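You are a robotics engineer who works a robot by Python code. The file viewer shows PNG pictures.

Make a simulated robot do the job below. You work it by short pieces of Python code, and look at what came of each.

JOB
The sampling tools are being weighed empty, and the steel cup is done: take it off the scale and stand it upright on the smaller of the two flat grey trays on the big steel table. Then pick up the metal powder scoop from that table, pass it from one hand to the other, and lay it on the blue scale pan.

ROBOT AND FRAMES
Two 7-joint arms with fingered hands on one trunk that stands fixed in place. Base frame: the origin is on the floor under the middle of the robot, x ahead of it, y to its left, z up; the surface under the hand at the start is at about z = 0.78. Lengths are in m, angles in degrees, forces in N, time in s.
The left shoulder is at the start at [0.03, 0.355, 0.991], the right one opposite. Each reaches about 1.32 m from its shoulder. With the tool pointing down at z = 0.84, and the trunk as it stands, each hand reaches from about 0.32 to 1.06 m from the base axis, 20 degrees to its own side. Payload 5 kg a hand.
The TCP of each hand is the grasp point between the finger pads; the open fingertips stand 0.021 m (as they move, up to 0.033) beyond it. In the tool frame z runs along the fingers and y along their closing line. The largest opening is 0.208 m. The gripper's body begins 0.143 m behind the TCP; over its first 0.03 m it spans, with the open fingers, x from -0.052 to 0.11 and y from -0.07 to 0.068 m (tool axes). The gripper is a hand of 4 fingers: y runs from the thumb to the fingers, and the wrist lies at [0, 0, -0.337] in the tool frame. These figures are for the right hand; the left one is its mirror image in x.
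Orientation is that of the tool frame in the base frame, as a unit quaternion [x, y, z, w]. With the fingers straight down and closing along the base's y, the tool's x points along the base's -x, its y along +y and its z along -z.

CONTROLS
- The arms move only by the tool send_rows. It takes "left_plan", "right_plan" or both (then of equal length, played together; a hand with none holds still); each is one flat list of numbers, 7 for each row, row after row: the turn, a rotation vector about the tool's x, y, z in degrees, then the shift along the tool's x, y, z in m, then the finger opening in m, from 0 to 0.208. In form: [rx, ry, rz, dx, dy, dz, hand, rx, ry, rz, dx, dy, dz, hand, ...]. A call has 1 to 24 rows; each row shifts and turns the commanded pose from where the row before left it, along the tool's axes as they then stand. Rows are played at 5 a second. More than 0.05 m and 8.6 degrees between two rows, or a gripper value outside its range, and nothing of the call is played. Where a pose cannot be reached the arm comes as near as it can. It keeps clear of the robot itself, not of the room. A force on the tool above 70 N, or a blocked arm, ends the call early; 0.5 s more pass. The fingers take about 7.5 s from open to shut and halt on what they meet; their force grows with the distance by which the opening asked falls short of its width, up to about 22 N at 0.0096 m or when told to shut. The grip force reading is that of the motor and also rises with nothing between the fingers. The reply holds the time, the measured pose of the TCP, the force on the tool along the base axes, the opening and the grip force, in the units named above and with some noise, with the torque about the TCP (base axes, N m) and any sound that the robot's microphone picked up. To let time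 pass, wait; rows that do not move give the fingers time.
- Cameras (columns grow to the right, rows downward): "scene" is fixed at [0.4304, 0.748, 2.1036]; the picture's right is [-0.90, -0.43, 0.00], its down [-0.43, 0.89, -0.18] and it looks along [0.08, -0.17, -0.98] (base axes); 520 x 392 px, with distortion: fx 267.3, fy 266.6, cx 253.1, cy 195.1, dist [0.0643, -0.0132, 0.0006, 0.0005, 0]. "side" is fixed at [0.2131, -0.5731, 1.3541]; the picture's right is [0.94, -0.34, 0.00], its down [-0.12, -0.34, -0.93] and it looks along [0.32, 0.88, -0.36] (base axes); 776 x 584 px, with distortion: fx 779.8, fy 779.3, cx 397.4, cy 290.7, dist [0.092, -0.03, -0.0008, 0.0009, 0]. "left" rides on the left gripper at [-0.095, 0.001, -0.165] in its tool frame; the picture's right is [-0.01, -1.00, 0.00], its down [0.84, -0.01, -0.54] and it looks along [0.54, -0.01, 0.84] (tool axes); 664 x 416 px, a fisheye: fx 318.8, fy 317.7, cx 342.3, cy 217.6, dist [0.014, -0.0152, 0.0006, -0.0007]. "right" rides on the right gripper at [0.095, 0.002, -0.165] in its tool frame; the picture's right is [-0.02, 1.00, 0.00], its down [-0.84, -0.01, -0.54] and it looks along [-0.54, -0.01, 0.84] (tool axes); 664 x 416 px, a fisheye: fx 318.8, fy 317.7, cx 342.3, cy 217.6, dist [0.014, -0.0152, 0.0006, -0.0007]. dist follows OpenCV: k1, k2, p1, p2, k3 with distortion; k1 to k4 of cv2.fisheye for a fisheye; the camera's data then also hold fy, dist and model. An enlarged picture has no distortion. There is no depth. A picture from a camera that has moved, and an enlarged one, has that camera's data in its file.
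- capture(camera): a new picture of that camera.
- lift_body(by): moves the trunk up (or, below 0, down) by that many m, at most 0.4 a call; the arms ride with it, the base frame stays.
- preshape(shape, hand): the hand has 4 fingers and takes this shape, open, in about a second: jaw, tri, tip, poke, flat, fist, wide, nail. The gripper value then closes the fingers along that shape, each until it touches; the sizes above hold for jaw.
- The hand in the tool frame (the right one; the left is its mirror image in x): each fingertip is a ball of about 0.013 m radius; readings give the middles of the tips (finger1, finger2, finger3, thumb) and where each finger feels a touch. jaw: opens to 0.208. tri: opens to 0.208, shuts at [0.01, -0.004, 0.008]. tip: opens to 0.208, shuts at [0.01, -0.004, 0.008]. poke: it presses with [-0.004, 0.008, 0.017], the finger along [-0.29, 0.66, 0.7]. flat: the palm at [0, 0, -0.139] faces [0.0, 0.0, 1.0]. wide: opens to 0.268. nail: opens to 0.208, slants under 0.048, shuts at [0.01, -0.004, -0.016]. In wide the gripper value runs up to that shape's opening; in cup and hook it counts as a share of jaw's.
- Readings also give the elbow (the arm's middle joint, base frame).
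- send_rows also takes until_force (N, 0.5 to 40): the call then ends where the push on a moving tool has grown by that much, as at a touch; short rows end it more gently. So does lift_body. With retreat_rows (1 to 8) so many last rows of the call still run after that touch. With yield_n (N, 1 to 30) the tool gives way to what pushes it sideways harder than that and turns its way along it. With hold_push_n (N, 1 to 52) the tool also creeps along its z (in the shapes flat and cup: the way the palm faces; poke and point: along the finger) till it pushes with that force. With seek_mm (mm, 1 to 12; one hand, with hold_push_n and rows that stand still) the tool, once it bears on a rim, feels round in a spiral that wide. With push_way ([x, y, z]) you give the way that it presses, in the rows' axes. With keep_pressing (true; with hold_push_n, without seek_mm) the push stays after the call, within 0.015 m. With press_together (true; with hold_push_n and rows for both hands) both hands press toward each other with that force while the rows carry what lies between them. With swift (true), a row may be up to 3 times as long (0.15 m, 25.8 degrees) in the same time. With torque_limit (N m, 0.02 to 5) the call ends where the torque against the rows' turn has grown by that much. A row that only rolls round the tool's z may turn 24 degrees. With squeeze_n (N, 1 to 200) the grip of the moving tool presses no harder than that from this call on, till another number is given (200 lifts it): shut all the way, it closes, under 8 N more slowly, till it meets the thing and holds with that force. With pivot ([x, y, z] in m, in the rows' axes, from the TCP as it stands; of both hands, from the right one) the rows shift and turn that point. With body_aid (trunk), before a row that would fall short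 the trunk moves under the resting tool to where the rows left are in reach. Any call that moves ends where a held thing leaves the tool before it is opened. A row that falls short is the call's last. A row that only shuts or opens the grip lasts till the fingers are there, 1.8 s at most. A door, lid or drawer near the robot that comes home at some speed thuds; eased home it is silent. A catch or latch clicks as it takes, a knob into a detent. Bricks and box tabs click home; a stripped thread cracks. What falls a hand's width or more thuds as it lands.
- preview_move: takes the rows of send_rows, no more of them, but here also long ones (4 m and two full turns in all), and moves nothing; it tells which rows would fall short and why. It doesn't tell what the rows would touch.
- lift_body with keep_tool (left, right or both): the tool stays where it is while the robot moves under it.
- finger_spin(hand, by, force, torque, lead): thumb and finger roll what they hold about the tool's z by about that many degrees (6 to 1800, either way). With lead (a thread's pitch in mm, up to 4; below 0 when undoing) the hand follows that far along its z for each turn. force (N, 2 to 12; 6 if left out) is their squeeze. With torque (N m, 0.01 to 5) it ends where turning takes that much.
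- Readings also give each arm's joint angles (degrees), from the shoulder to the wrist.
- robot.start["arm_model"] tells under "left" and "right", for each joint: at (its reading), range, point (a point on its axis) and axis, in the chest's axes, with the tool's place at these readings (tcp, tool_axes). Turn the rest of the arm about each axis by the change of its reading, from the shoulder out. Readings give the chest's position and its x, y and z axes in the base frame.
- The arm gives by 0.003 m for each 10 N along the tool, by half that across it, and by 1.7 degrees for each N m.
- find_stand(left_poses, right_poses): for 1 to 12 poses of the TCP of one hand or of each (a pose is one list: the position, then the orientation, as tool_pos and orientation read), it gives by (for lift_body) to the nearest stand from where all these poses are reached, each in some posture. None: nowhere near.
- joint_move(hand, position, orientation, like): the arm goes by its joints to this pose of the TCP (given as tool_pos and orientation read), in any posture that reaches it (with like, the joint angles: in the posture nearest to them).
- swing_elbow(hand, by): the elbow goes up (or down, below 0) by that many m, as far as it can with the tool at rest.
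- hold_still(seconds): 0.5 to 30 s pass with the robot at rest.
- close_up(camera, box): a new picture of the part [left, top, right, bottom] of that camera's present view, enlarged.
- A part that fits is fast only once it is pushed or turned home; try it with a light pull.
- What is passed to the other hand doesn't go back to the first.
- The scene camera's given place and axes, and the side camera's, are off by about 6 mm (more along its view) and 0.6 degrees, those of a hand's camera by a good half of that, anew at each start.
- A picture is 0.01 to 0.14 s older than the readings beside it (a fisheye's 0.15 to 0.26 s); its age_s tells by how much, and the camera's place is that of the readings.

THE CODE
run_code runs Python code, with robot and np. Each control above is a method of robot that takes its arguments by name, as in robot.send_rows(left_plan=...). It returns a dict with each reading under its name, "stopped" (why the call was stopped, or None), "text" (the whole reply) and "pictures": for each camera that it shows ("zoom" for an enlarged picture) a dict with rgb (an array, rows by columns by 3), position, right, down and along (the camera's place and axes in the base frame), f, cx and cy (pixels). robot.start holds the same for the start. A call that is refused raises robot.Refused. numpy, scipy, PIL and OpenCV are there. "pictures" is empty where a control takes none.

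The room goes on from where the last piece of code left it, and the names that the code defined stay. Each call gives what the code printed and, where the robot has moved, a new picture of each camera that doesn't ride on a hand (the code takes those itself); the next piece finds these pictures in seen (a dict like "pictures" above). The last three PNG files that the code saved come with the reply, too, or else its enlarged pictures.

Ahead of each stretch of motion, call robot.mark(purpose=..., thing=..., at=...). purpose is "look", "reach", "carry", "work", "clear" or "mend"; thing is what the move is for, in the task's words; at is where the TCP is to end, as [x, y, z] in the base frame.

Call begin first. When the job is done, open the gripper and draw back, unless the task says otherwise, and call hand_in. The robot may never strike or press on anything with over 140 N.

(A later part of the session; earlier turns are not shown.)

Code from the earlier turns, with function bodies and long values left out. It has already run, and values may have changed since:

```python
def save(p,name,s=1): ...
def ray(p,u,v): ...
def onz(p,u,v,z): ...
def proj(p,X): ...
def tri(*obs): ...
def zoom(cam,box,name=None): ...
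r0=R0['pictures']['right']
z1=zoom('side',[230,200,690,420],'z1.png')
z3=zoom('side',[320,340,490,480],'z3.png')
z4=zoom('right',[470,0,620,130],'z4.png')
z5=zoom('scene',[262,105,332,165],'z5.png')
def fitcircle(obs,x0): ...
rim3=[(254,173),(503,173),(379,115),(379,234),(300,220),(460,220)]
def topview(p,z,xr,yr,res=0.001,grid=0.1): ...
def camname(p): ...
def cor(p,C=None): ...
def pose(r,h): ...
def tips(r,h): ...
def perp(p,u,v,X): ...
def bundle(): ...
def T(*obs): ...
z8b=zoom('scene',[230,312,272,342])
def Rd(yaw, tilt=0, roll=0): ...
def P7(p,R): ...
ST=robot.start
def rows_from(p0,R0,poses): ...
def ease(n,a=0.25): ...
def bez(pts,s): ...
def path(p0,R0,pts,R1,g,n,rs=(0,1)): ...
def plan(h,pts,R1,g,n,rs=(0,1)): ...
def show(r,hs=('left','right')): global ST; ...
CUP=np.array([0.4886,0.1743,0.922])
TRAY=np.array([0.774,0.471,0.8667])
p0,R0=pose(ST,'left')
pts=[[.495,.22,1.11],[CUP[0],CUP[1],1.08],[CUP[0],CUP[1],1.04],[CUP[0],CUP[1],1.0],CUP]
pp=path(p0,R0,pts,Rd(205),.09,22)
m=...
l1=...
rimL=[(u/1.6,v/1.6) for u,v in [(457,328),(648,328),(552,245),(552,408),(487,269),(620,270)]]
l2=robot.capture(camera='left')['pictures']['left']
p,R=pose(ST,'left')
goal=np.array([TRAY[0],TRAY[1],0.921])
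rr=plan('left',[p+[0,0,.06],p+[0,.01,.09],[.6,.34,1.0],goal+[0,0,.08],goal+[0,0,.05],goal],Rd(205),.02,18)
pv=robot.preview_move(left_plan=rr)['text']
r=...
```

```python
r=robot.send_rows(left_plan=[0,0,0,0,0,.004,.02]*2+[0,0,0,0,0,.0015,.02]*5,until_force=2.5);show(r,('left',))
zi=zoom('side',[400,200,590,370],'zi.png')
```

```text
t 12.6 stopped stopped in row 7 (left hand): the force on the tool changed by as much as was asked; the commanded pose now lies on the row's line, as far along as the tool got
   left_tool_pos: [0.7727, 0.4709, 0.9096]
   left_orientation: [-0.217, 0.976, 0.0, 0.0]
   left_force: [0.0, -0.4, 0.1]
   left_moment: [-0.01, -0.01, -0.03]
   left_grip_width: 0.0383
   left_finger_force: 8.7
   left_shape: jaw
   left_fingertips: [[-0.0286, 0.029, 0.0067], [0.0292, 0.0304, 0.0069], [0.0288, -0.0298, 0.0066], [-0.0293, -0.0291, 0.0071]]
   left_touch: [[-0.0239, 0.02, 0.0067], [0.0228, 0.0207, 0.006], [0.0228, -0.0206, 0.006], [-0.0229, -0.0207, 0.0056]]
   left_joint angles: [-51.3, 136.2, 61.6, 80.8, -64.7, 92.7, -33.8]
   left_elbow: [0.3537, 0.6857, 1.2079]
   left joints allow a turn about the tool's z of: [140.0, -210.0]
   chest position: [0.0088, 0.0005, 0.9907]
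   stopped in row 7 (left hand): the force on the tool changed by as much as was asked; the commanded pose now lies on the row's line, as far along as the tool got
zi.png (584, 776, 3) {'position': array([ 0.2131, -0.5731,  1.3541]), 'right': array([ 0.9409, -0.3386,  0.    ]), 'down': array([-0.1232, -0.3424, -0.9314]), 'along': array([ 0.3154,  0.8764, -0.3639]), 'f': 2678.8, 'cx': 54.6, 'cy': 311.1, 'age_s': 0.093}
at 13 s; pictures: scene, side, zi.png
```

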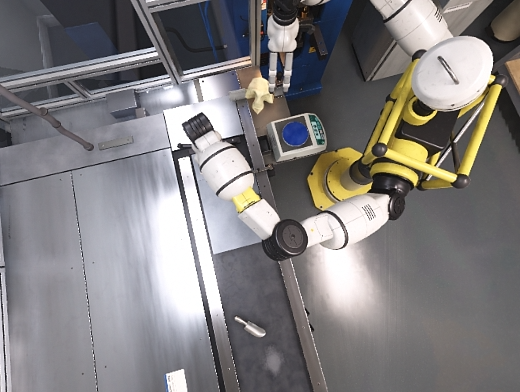

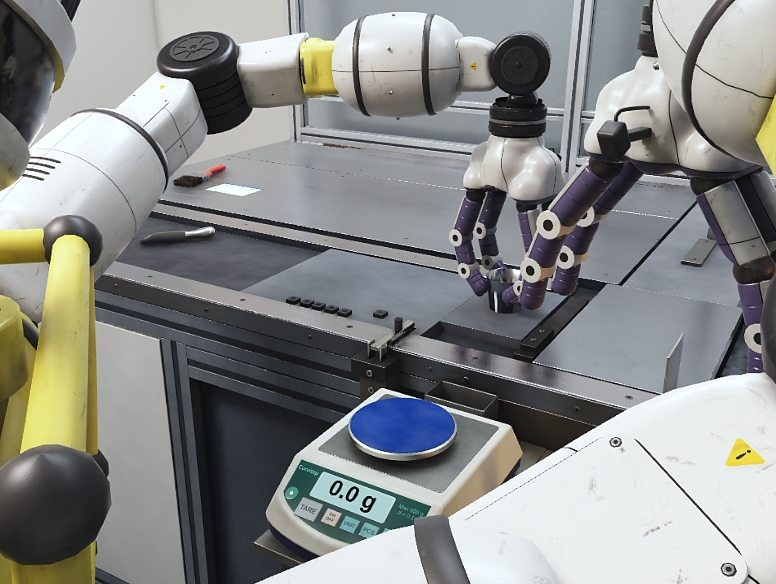

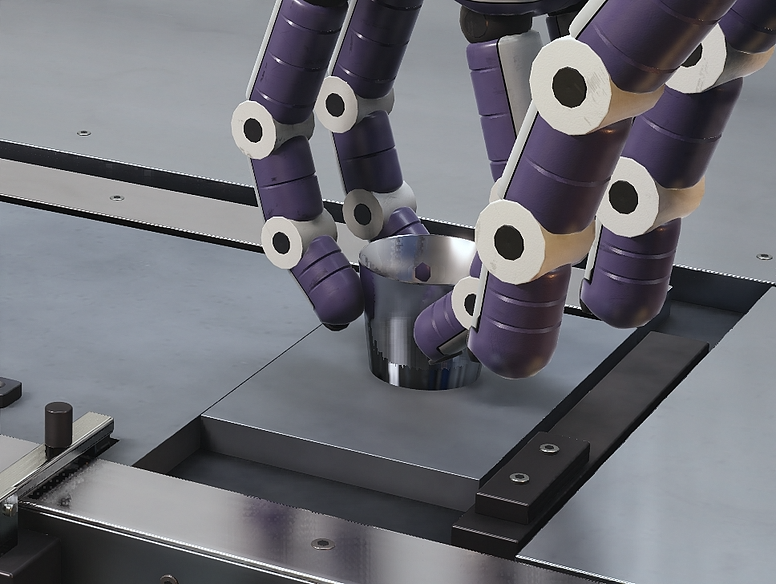

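```python
p,R=pose(ST,'left')
up=np.array([.745,.51,1.0])
robot.mark(purpose='clear',thing='steel cup',at=list(map(float,up)))
rr=[0,0,0,0,0,0,.078]+plan('left',[p+[0,0,.05],p+[0,0,.08],up],Rd(205),.078,7)
r=robot.send_rows(left_plan=rr);show(r,('left',))
robot.mark(purpose='reach',thing='metal powder scoop',at=[.355,1.047,.878])
r=robot.preshape(shape='tip',hand='left');show(r,('left',))
l4=robot.capture(camera='left')['pictures']['left'];l4['cam']='left';save(l4,'l4.png',1.6)
zi=zoom('side',[380,60,590,340],'zi.png')
```

```text
left max step 0.0 0.02
t 15.5 stopped None
   left_tool_pos: [0.7462, 0.5089, 1.0004]
   left_orientation: [-0.218, 0.976, -0.001, 0.001]
   left_force: [-0.5, -0.9, 0.8]
   left_moment: [0.02, -0.01, -0.01]
   left_grip_width: 0.0777
   left_finger_force: 0.0
   left_shape: jaw
   left_fingertips: [[-0.0292, 0.0514, 0.0078], [0.0285, 0.0516, 0.0079], [0.0297, -0.0514, 0.0078], [-0.0305, -0.0516, 0.0078]]
   left_joint angles: [-44.9, 134.7, 61.9, 77.7, -62.7, 100.2, -37.3]
   left_elbow: [0.3206, 0.6933, 1.238]
   left joints allow a turn about the tool's z of: [140.0, -220.0]
   chest position: [0.0109, -0.0004, 0.9894]
t 16.4 stopped None
   left_tool_pos: [0.7463, 0.5087, 1.0]
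   left_orientation: [-0.218, 0.976, 0.0, 0.0]
   left_force: [-0.3, -0.9, 0.3]
   left_moment: [0.03, 0.0, 0.02]
   left_grip_width: 0.1947
   left_finger_force: 0.0
   left_shape: tip
   left_fingertips: [[-0.0286, 0.1146, 0.0087], [0.0291, 0.1149, 0.009], [0.0289, -0.1146, 0.0093], [-0.03, -0.1143, 0.009]]
   left_joint angles: [-45.0, 134.9, 61.8, 77.6, -62.7, 100.3, -37.3]
   left_elbow: [0.3224, 0.6938, 1.2357]
   chest position: [0.0109, -0.0004, 0.9894]
zi.png (584, 776, 3) {'position': array([ 0.2131, -0.5731,  1.3541]), 'right': array([ 0.9409, -0.3386,  0.    ]), 'down': array([-0.1232, -0.3424, -0.9314]), 'along': array([ 0.3154,  0.8764, -0.3639]), 'f': 1635.7, 'cx': 205.4, 'cy': 480.1, 'age_s': 0.091}
at 17 s; pictures: scene, side, l4.png, zi.png
```

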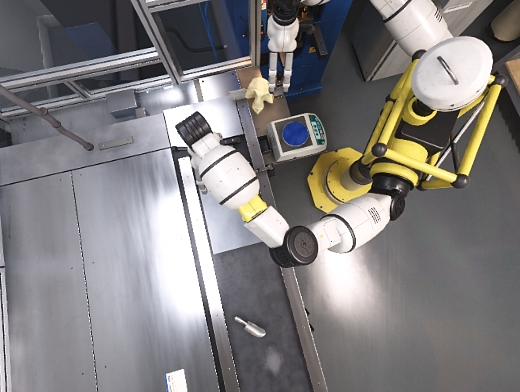

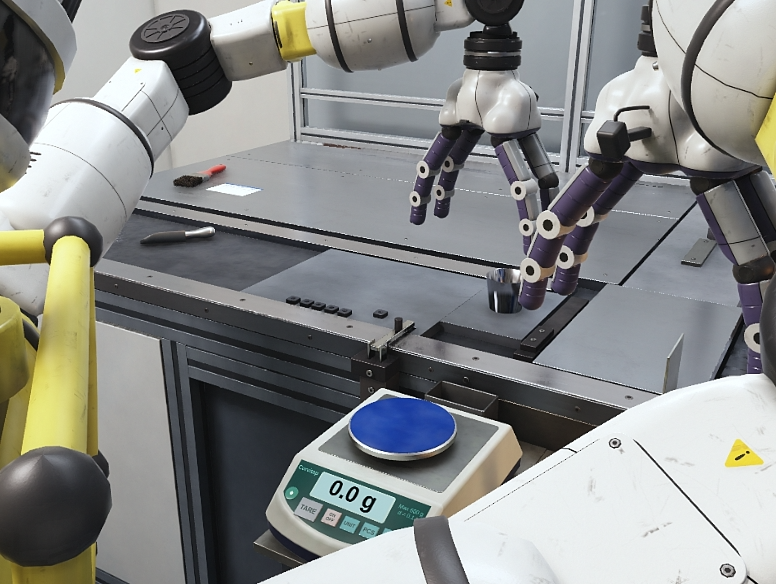

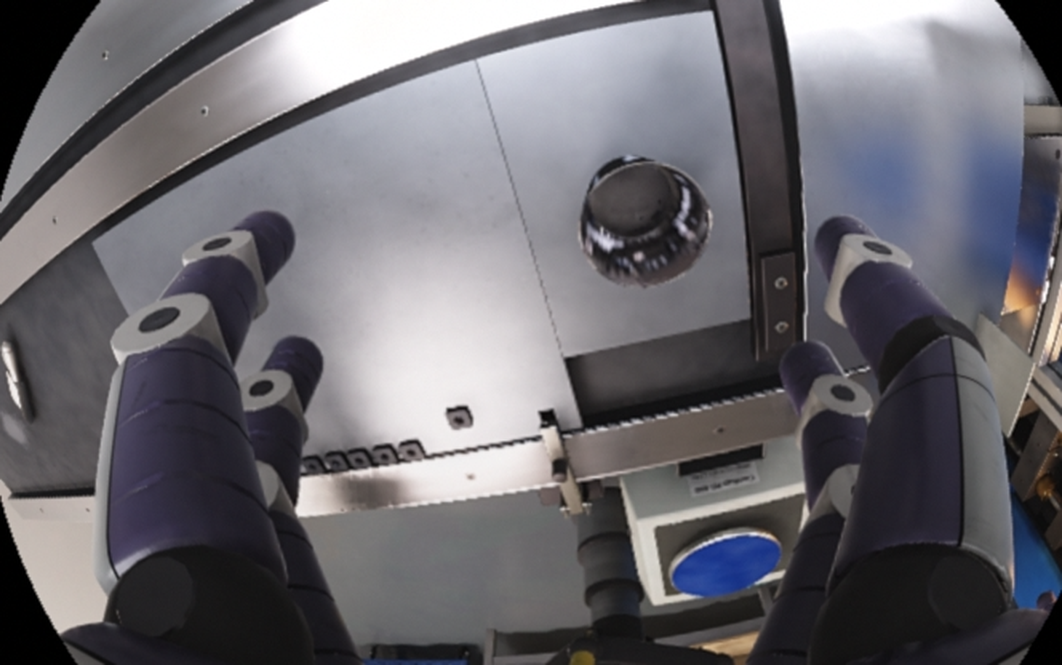

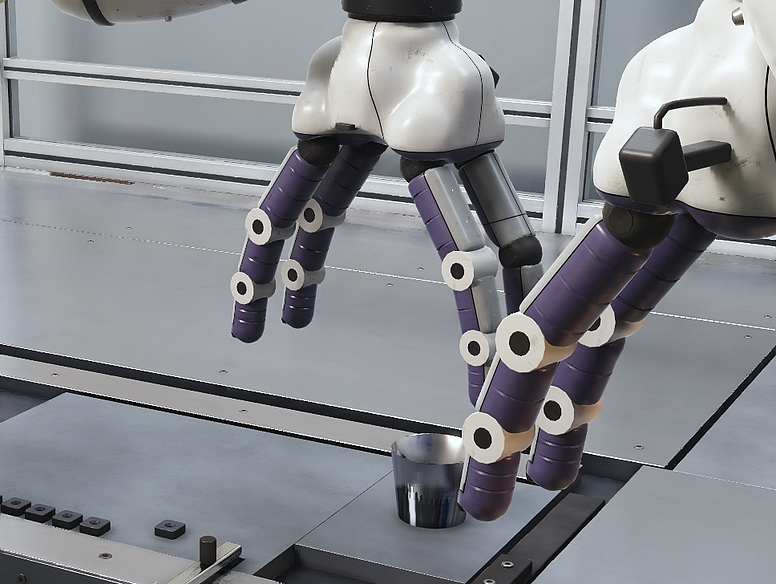

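```python
RG=Rd(180,30)
pre=np.array([.357,1.047,.93])
p,R=pose(ST,'left')
rr=plan('left',[[.56,.78,1.04],[.37,1.04,1.02],pre],RG,.045,24,rs=(0.05,.9))
pv=robot.preview_move(left_plan=rr)['text'];print(pv)
if pv.startswith('every'):
    r=robot.send_rows(left_plan=rr,squeeze_n=200);show(r,('left',))
    l5=robot.capture(camera='left')['pictures']['left'];l5['cam']='left';save(l5,'l5.png',1.6)
    zi=zoom('side',[110,70,330,270],'zi.png')
    print(tips(ST,'left'))
```

```text
left max step 2.4 0.036
every row is in reach
left fingertips at the last pose, as now bent (base frame): [[0.379, 1.165, 0.909], [0.329, 1.165, 0.937], [0.328, 0.933, 0.937], [0.378, 0.934, 0.908]]
t 21.9 stopped None
   left_tool_pos: [0.356, 1.0488, 0.9288]
   left_orientation: [0.0, 0.966, 0.0, -0.26]
   left_force: [-0.2, 0.8, -0.2]
   left_moment: [0.01, -0.01, 0.0]
   left_grip_width: 0.0439
   left_finger_force: 0.1
   left_shape: tip
   left_fingertips: [[-0.0293, 0.035, 0.0077], [0.0283, 0.0355, 0.009], [0.0287, -0.0353, 0.0084], [-0.0291, -0.0349, 0.0093]]
   left_joint angles: [-15.0, 127.8, -18.3, 60.5, -56.3, 105.5, -125.2]
   left_elbow: [0.1509, 0.7675, 1.2698]
   left joints allow a turn about the tool's z of: [50.0, -310.0]
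   chest position: [0.0093, 0.0004, 0.9905]
zi.png (584, 776, 3) {'position': array([ 0.2131, -0.5731,  1.3541]), 'right': array([ 0.9409, -0.3386,  0.    ]), 'down': array([-0.1232, -0.3424, -0.9314]), 'along': array([ 0.3154,  0.8764, -0.3639]), 'f': 2291.5, 'cx': 903.9, 'cy': 643.5, 'age_s': 0.034}
[[0.3775 1.0838 0.9074]
 [0.327  1.0843 0.9352]
 [0.327  1.0135 0.9359]
 [0.3765 1.0139 0.9061]]
at 22 s; pictures: scene, side, l5.png, zi.png
```

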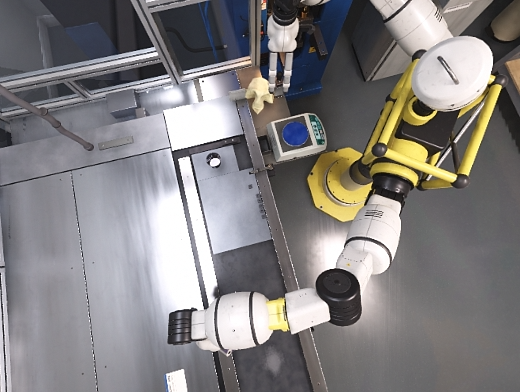

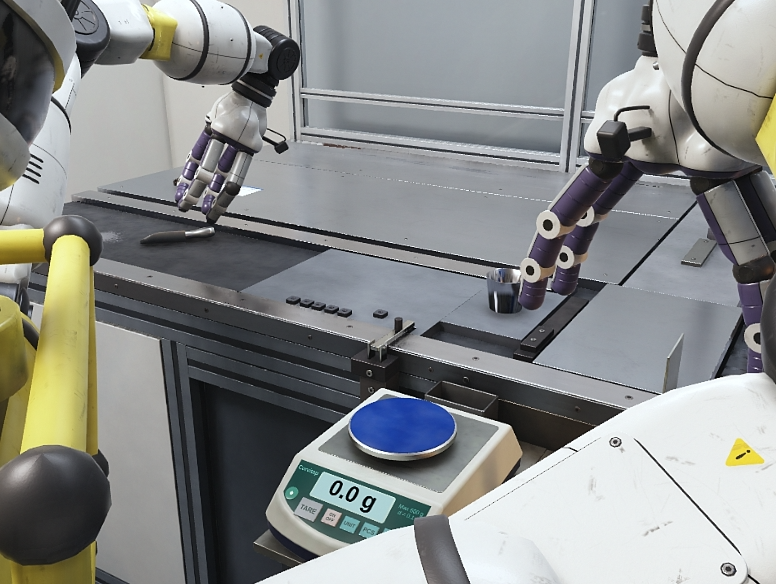

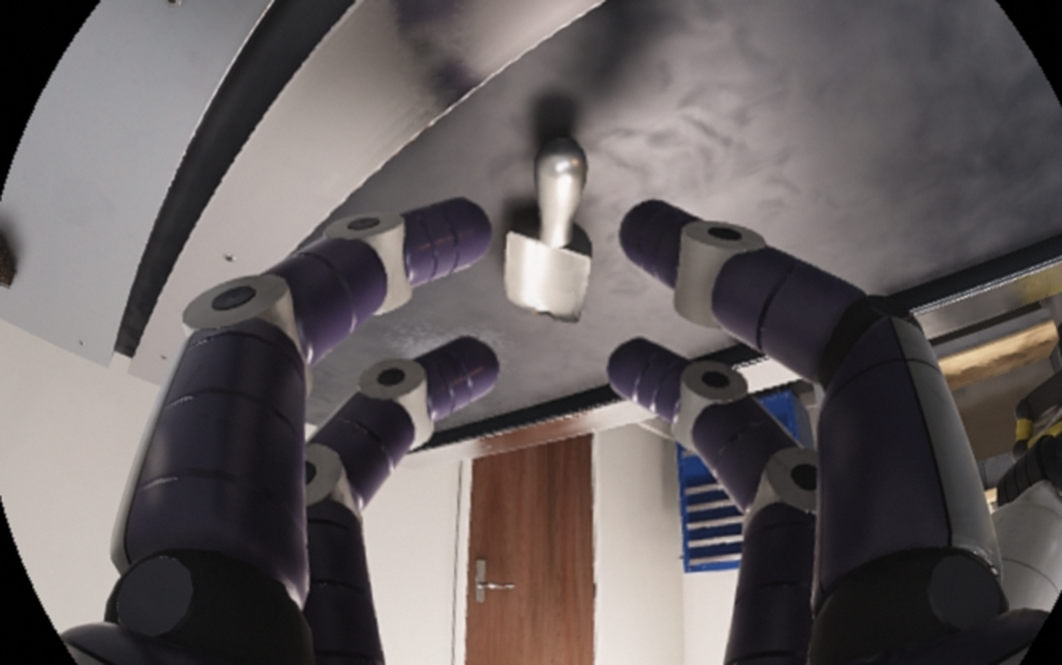

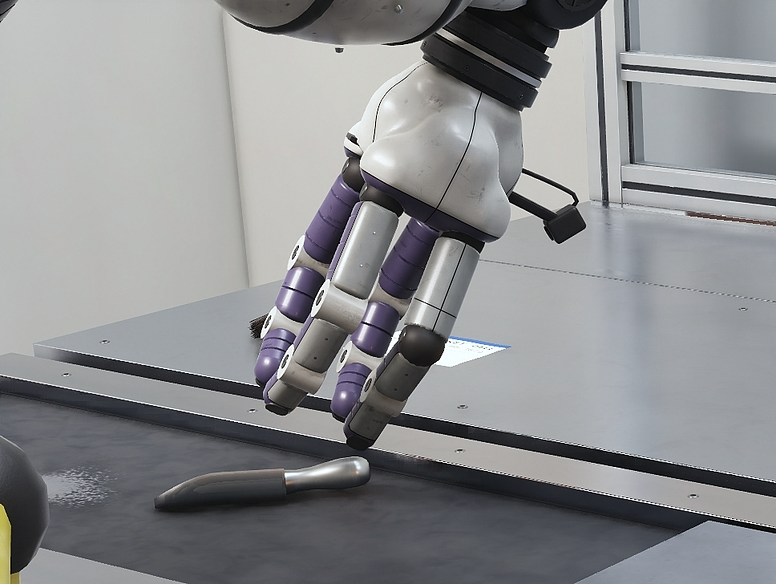

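```python
def zoom(cam,box,name=None,s=1):
    p=robot.close_up(camera=cam,box=box)['pictures']['zoom'];p['cam']=cam
    if name: save(p,name,s)
    return p
zj=zoom('left',[285,78,415,208],'zj.png',1.5)
zk=zoom('side',[130,170,250,255],'zk.png',1.3)
def totool(X,h='left',r=None):
    p,R=pose(r or ST,h);return R.inv().apply(np.array(X)-p)
def ontoolplane(pic,u,v,ax,val,h='left',r=None):
    p,R=pose(r or ST,h);o,d=ray(cor(pic),u,v);o=R.inv().apply(o-p);d=R.inv().apply(d);return o+d*(val-o[ax])/d[ax]
for u,v in [(366,222),(233,297),(724,233)]: print(ontoolplane(l5,u/1.6,v/1.6,0,-.0435))
for u,v in [(392,376),(716,379)]: print(ontoolplane(l5,u/1.6,v/1.6,0,.0145))
print('scale top plate corners',T((z3,24,457),(z4,369,198),(z5,364,260)),T((z4,21,601),(z5,111,115)),T((z4,302,530),(z5,163,309),(l1,357/1.6,138/1.6)),T((z4,19,315),(z5,303,68)))
print('scale body corners',T((z4,320,548),(z5,152,333),(l1,324/1.6,121/1.6)),T((z5,91,110),(l1,722/1.6,20/1.6),(z1,477,489)))
print('post knob',T((r0,478/1.6,189/1.6),(l1,1075/1.6,195/1.6)))
```

```text
[-0.0435  0.0604 -0.0143]
[-0.0435  0.0795 -0.0661]
[-0.0435 -0.0516 -0.0208]
[ 0.0145  0.0588 -0.0175]
[ 0.0145 -0.0607 -0.0169]
scale top plate corners (array([0.3886, 0.1826, 0.8569]), [0.0003, 0.0005, 0.0004]) (array([0.6081, 0.1569, 0.8544]), [0.0002, 0.0002]) (array([0.505 , 0.2822, 0.8589]), [0.0019, 0.0026, 0.0009]) (array([0.4917, 0.0607, 0.858 ]), [0.0002, 0.0002])
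scale body corners (array([0.5061, 0.302 , 0.857 ]), [0.0007, 0.0012, 0.0007]) (array([0.6233, 0.1595, 0.8539]), [0.0002, 0.0006, 0.0004])
post knob (array([ 0.6821, -0.0514,  0.9005]), [0.0005, 0.0005])
at 22 s; pictures: zj.png, zk.png
```

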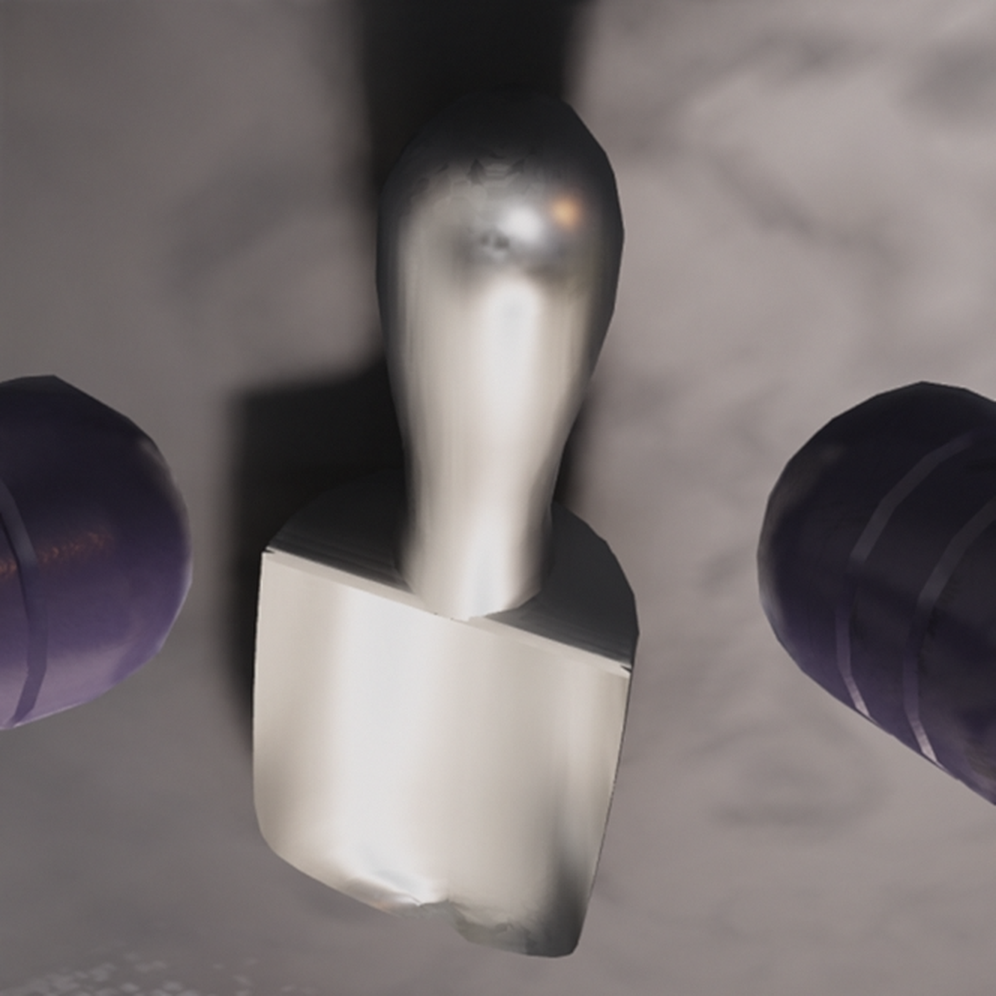

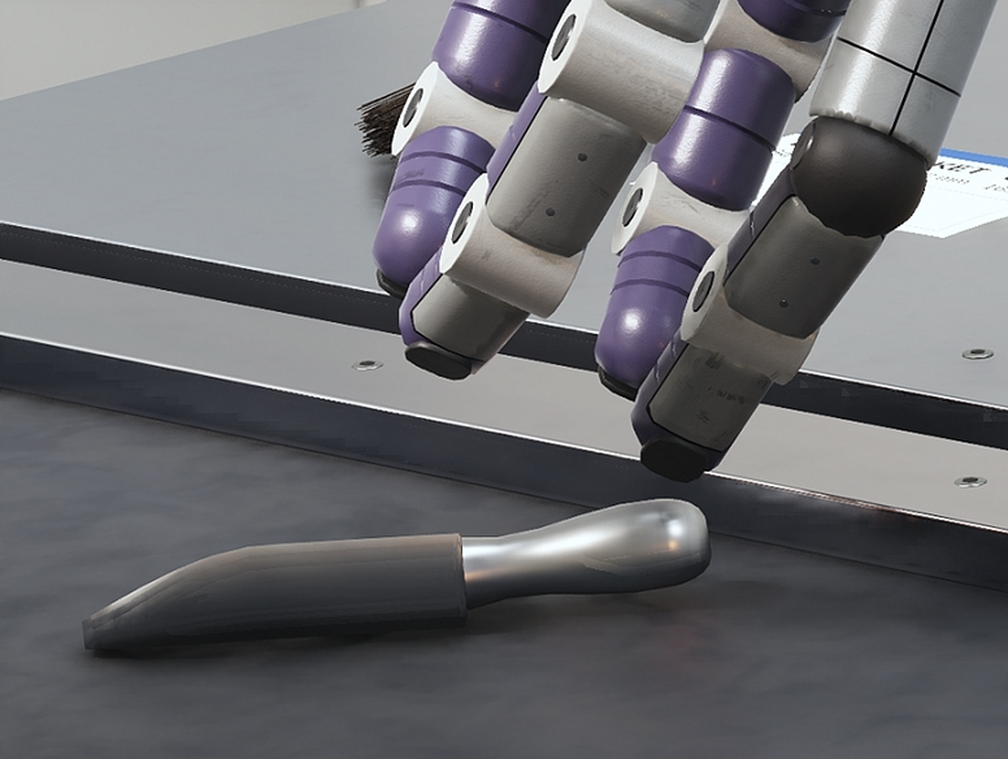

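```python
c1=T((zj,631/1.5,668/1.5),(zk,461/1.3,534/1.3),(z8b,462/2,228/2));c2=T((zj,263/1.5,551/1.5),(z8b,349/2,439/2))
kn=T((zj,500/1.5,228/1.5),(zk,665/1.3,545/1.3),(z8b,175/2,185/2))
print(c1,c2,kn,sep='\n')
print('hand cam only: ',onz(cor(zj),631/1.5,668/1.5,c1[0][2]),onz(cor(zj),263/1.5,551/1.5,c2[0][2]),onz(cor(zj),377/1.5,240/1.5,kn[0][2]),onz(cor(zj),624/1.5,240/1.5,kn[0][2]))
print('neck',onz(cor(zj),408/1.5,490/1.5,.8665),onz(cor(zj),555/1.5,490/1.5,.8665))
print('rail edge',[onz(cor(l5),u/1.6,v/1.6,.8696) for u,v in [(604,2),(490,76),(400,148)]])
def ony(p,u,v,y):
    o,d=ray(cor(p),u,v); return o+d*(y-o[1])/d[1]
print('near edge profile',[ony(zk,u/1.3,v/1.3,y)[[0,2]] for u,v,y in [(461,534,1.0313),(350,540,1.032),(248,547,1.033),(200,559,1.033),(150,580,1.035),(84,620,1.044)]])
print('handle top/bottom',[ony(zk,u/1.3,v/1.3,1.047)[[0,2]] for u,v in [(500,537),(500,597),(660,499),(660,591),(711,540)]])
print('tips proj',proj(cor(zk),tips(ST,'left'))*1.3,proj(cor(zj),tips(ST,'left'))*1.5)
# bed height from rail's face
e=onz(cor(zk),200/1.3,372/1.3,.8696);o,d=ray(cor(zk),200/1.3,430/1.3);t=np.linalg.norm(e[:2]-o[:2])/np.linalg.norm(d[:2]);print('bed',e,o+d*t)
```

```text
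(array([0.3249, 1.0298, 0.8781]), [0.0012, 0.0014, 0.0008])
(array([0.3265, 1.0708, 0.8628]), [0.0006, 0.0006])
(array([0.3731, 1.0465, 0.8661]), [0.0015, 0.0009, 0.0017])
hand cam only:  [0.3268 1.0303 0.8781] [0.3267 1.0703 0.8628] [0.3734 1.057  0.8661] [0.3738 1.0347 0.8661]
neck [0.3409 1.0543 0.8665] [0.3412 1.0391 0.8665]
rail edge [array([0.4507, 1.0349, 0.8696]), array([0.4212, 1.0716, 0.8696]), array([0.3892, 1.1099, 0.8696])]
near edge profile [array([0.3242, 0.8789]), array([0.2984, 0.8798]), array([0.2748, 0.88  ]), array([0.2635, 0.8781]), array([0.2516, 0.8735]), array([0.2357, 0.8624])]
handle top/bottom [array([0.3345, 0.8726]), array([0.3331, 0.8574]), array([0.3735, 0.8786]), array([0.3715, 0.8551]), array([0.3849, 0.8669])]
tips proj [[648.6891 346.5473]
 [430.2004 253.9722]
 [457.6111 322.6902]
 [680.4495 425.1802]] [[  30.8431  566.1807]
 [  79.8771 1146.0245]
 [ 826.8987 1162.6456]
 [ 896.8464  573.4192]]
bed [0.275  1.237  0.8696] [0.2733 1.2371 0.8537]
at 22 s; pictures: none, as the robot has not moved
```

```python
G=np.array([.3455,1.046,.8735])
robot.mark(purpose='reach',thing='metal powder scoop',at=list(map(float,G)))
rr=plan('left',[G+[0,0,.05],G+[0,0,.013]],Rd(180),.064,9,rs=(0,.8))
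pv=robot.preview_move(left_plan=rr)['text'];print(pv)
if pv.startswith('every'):
    r=robot.send_rows(left_plan=rr);show(r,('left',))
    if r['stopped'] is None:
        p,R=pose(ST,'left')
        rr=rows_from(p,R,[(G+[0,0,dz],Rd(180),.064) for dz in (.008,.004,.002,0)])
        r=robot.send_rows(left_plan=rr,until_force=3);show(r,('left',))
    print(tips(ST,'left'))
    zj2=zoom('left',[245,100,445,320],'zj.png',1.5)
    zk2=zoom('side',[130,170,250,255],'zk.png',1.3)
```

```text
left max step 5.2 0.006
every row is in reach
left fingertips at the last pose, as now bent (base frame): [[0.377, 1.081, 0.88], [0.319, 1.082, 0.879], [0.319, 1.012, 0.879], [0.377, 1.011, 0.879]]
t 24.1 stopped None
   left_tool_pos: [0.3483, 1.0464, 0.8874]
   left_orientation: [0.003, 1.0, -0.001, 0.002]
   left_force: [0.0, -0.1, -0.7]
   left_moment: [0.04, -0.02, 0.02]
   left_grip_width: 0.0634
   left_finger_force: 0.0
   left_shape: tip
   left_fingertips: [[-0.0282, 0.0442, 0.0084], [0.0286, 0.0448, 0.0088], [0.0293, -0.0447, 0.0088], [-0.029, -0.0449, 0.0093]]
   left_joint angles: [24.6, 124.7, -39.5, 80.6, -56.3, 84.1, -119.9]
   left_elbow: [-0.0485, 0.7862, 1.2499]
   left joints allow a turn about the tool's z of: [60.0, -320.0]
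   chest position: [0.0094, 0.0004, 0.9906]
t 25.3 stopped None
   left_tool_pos: [0.3457, 1.0461, 0.8746]
   left_orientation: [-0.003, 1.0, -0.001, 0.002]
   left_force: [0.3, 0.5, 0.1]
   left_moment: [-0.03, 0.01, -0.06]
   left_grip_width: 0.0634
   left_finger_force: 0.1
   left_shape: tip
   left_fingertips: [[-0.0282, 0.0442, 0.0084], [0.0286, 0.0448, 0.0088], [0.0293, -0.0447, 0.0088], [-0.029, -0.0449, 0.0093]]
   left_touch: [-, [0.036, 0.0442, 0.0245], -, -]
   left_joint angles: [25.4, 124.5, -40.9, 81.7, -56.6, 82.9, -119.1]
   left_elbow: [-0.0502, 0.7914, 1.2474]
   left joints allow a turn about the tool's z of: [60.0, -320.0]
   chest position: [0.0093, 0.0005, 0.9906]
[[0.3737 1.0905 0.8662]
 [0.3169 1.0907 0.8656]
 [0.3167 1.0012 0.8658]
 [0.375  1.0014 0.8655]]
at 25 s; pictures: scene, side, zj.png, zk.png
```

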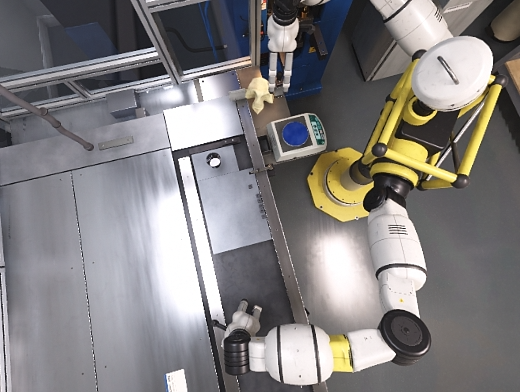

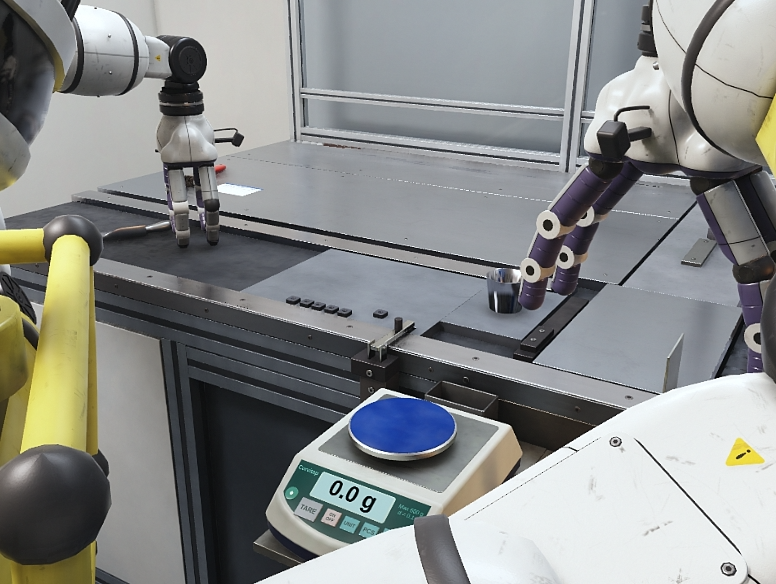

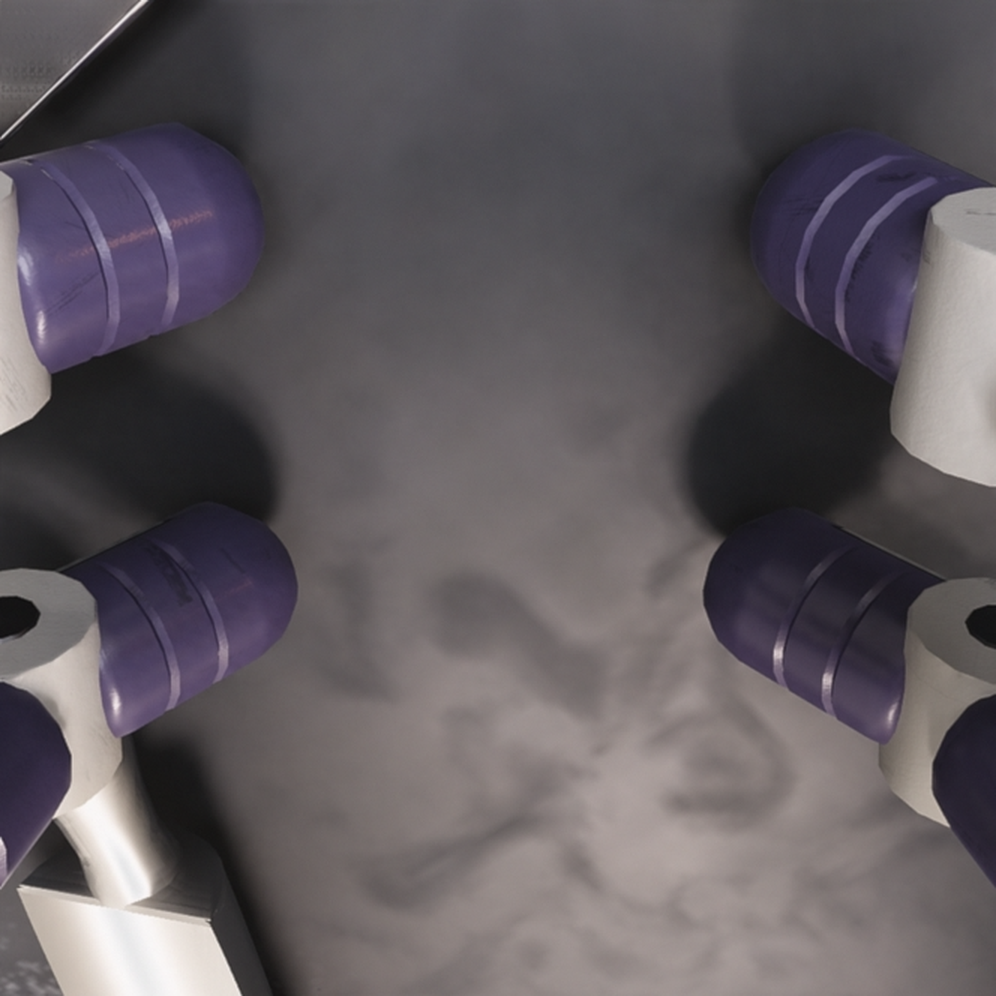

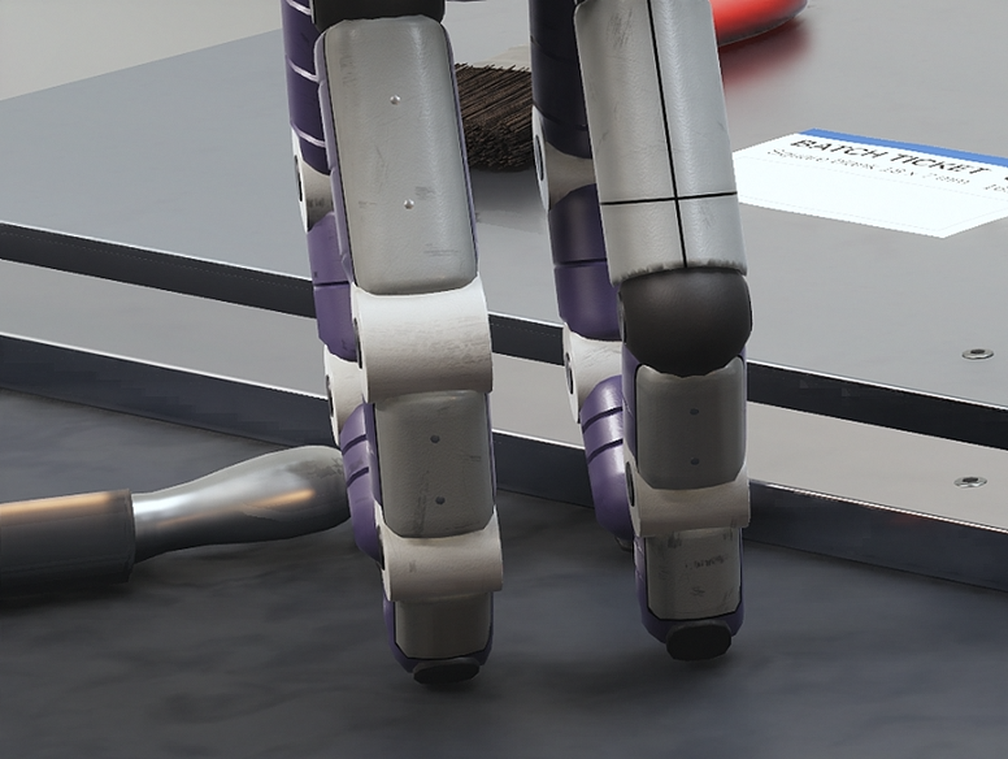

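```python
zm=zoom('side',[85,185,205,265],'zm.png',1.3)
zn=zoom('left',[215,235,345,365],'zn.png',1.4)
l6=robot.capture(camera='left')['pictures']['left'];l6['cam']='left';save(l6,'l6.png',1.6)
```

```text
at 25 s; pictures: zm.png, zn.png, l6.png
```

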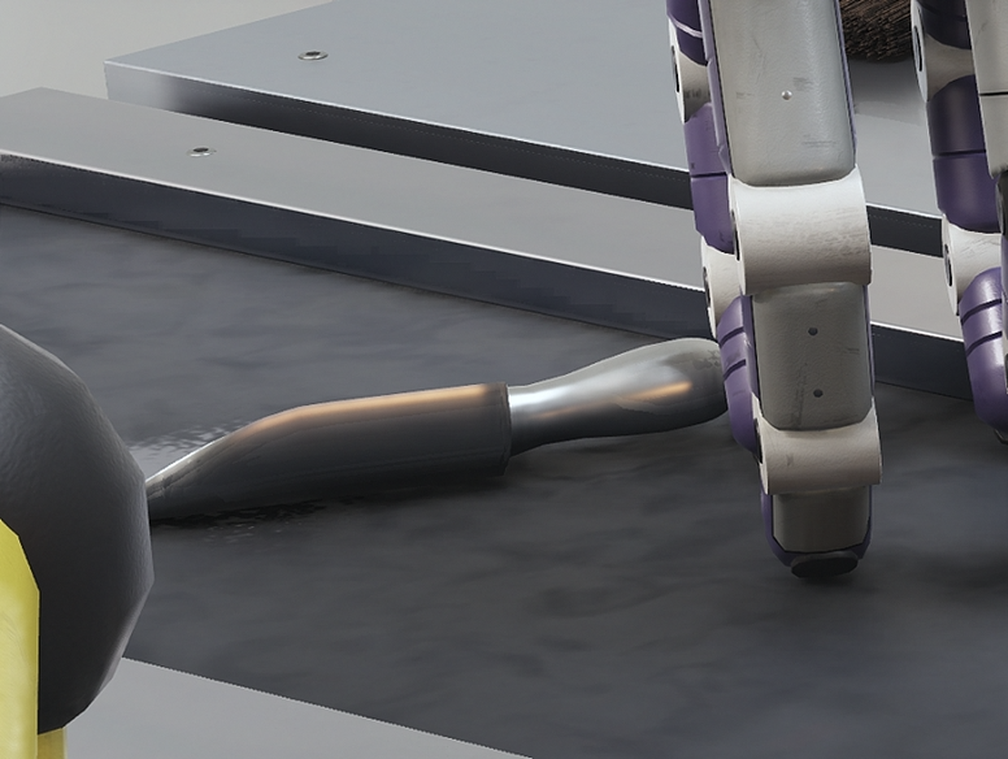

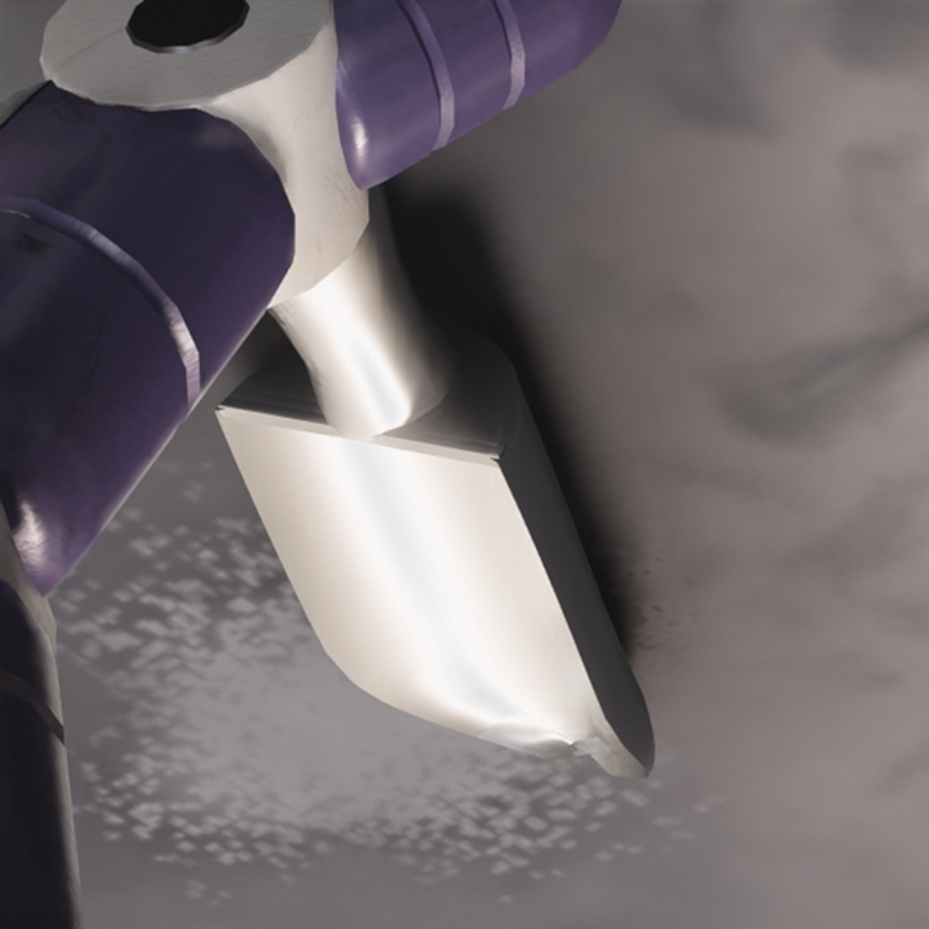

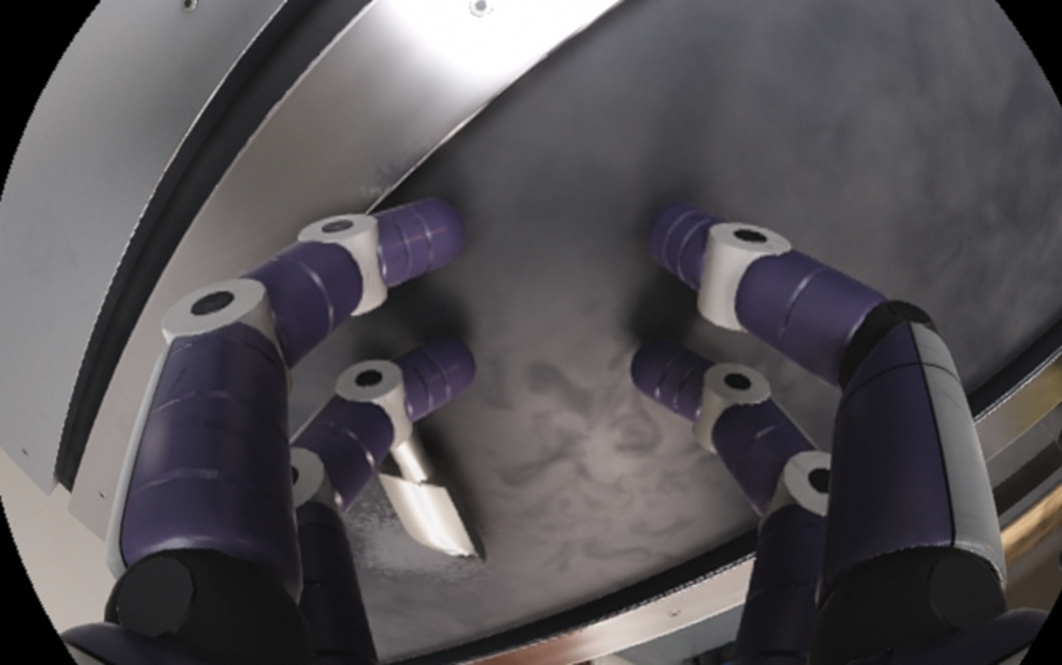

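```python
c1=T((zn,499/1.4,457/1.4),(zm,503/1.3,382/1.3));print(c1)
print('c2',onz(cor(zn),216/1.4,408/1.4,.8635),onz(cor(zn),499/1.4,457/1.4,.8785))
print('near edge front',T((zn,590/1.4,680/1.4),(zm,296/1.3,408/1.3)),onz(cor(zn),585/1.4,668/1.4,.8795))
print('far edge front',onz(cor(zn),320/1.4,640/1.4,.8645))
print('neck',T((zn,375/1.4,360/1.4),(zm,520/1.3,418/1.3)))
zo=zoom('scene',[235,315,305,368],'zo.png',2)
```

```text
(array([0.251 , 1.0975, 0.8774]), [0.0015, 0.0015])
c2 [0.2458 1.1357 0.8635] [0.2545 1.0965 0.8785]
near edge front (array([0.2034, 1.0908, 0.8757]), [0.0034, 0.0034]) [0.2168 1.089  0.8795]
far edge front [0.2015 1.1288 0.8645]
neck (array([0.2539, 1.1148, 0.8637]), [0.0007, 0.0007])
at 25 s; pictures: zo.png
```

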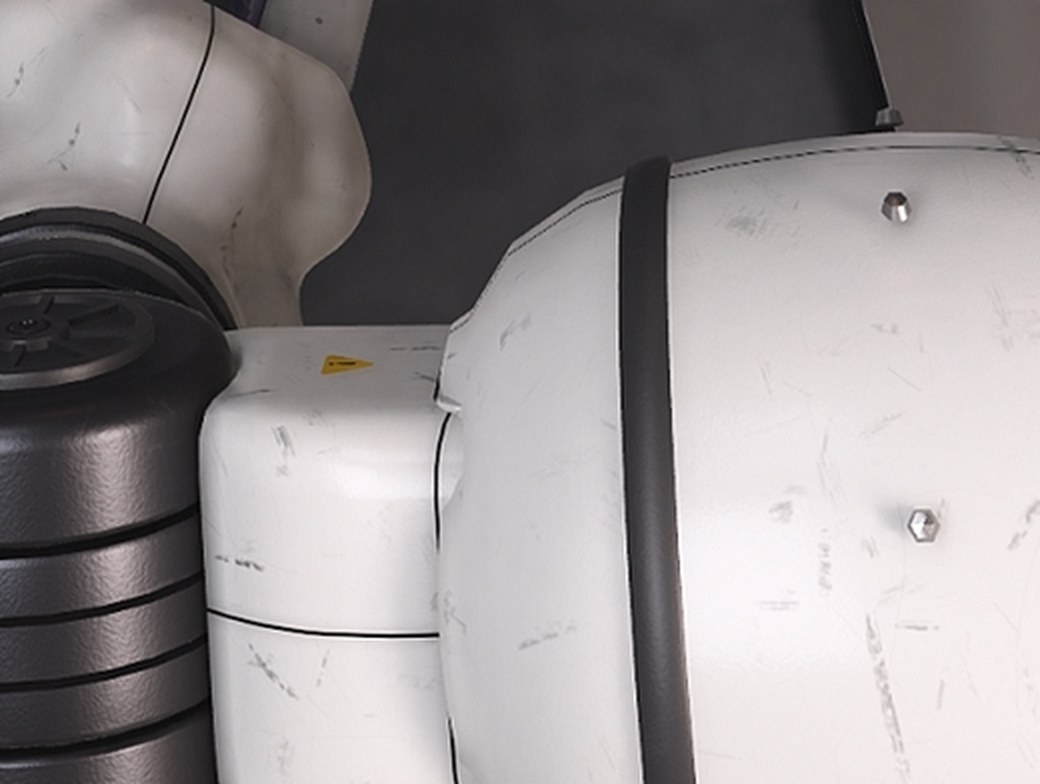

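```python
G=np.array([.2697,1.1165,.8752])
robot.mark(purpose='mend',thing='metal powder scoop',at=list(map(float,G)))
p,R=pose(ST,'left')
rr=plan('left',[p+[0,0,.04],p+[0,0,.06],G+[0,0,.06],G+[0,0,.042]],Rd(190),.064,10,rs=(.3,1))
pv=robot.preview_move(left_plan=rr)['text'];print(pv)
if pv.startswith('every'):
    r=robot.send_rows(left_plan=rr);show(r,('left',))
    print(tips(ST,'left'))
    zj3=zoom('left',[255,100,435,300],'zj.png',1.5)
    zm3=zoom('side',[85,185,205,265],'zm.png',1.3)
```

```text
left max step 1.7 0.018
every row is in reach
left fingertips at the last pose, as now bent (base frame): [[0.29, 1.166, 0.909], [0.233, 1.156, 0.908], [0.248, 1.067, 0.908], [0.305, 1.077, 0.908]]
t 27.6 stopped None
   left_tool_pos: [0.2698, 1.1171, 0.9155]
   left_orientation: [-0.087, 0.996, 0.002, -0.001]
   left_force: [-1.2, 0.3, -0.4]
   left_moment: [0.02, -0.01, -0.04]
   left_grip_width: 0.0634
   left_finger_force: 0.0
   left_shape: tip
   left_fingertips: [[-0.0282, 0.0442, 0.0084], [0.0286, 0.0448, 0.0088], [0.0293, -0.0447, 0.0088], [-0.029, -0.0449, 0.0093]]
   left_joint angles: [27.9, 125.6, -45.3, 71.3, -55.8, 88.1, -120.7]
   left_elbow: [-0.0677, 0.7833, 1.2518]
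   left joints allow a turn about the tool's z of: [50.0, -330.0]
   chest position: [0.0093, 0.0005, 0.9906]
[[0.2899 1.1656 0.9072]
 [0.2338 1.1563 0.9069]
 [0.2487 1.068  0.9066]
 [0.3061 1.0779 0.906 ]]
at 28 s; pictures: scene, side, zj.png, zm.png
```

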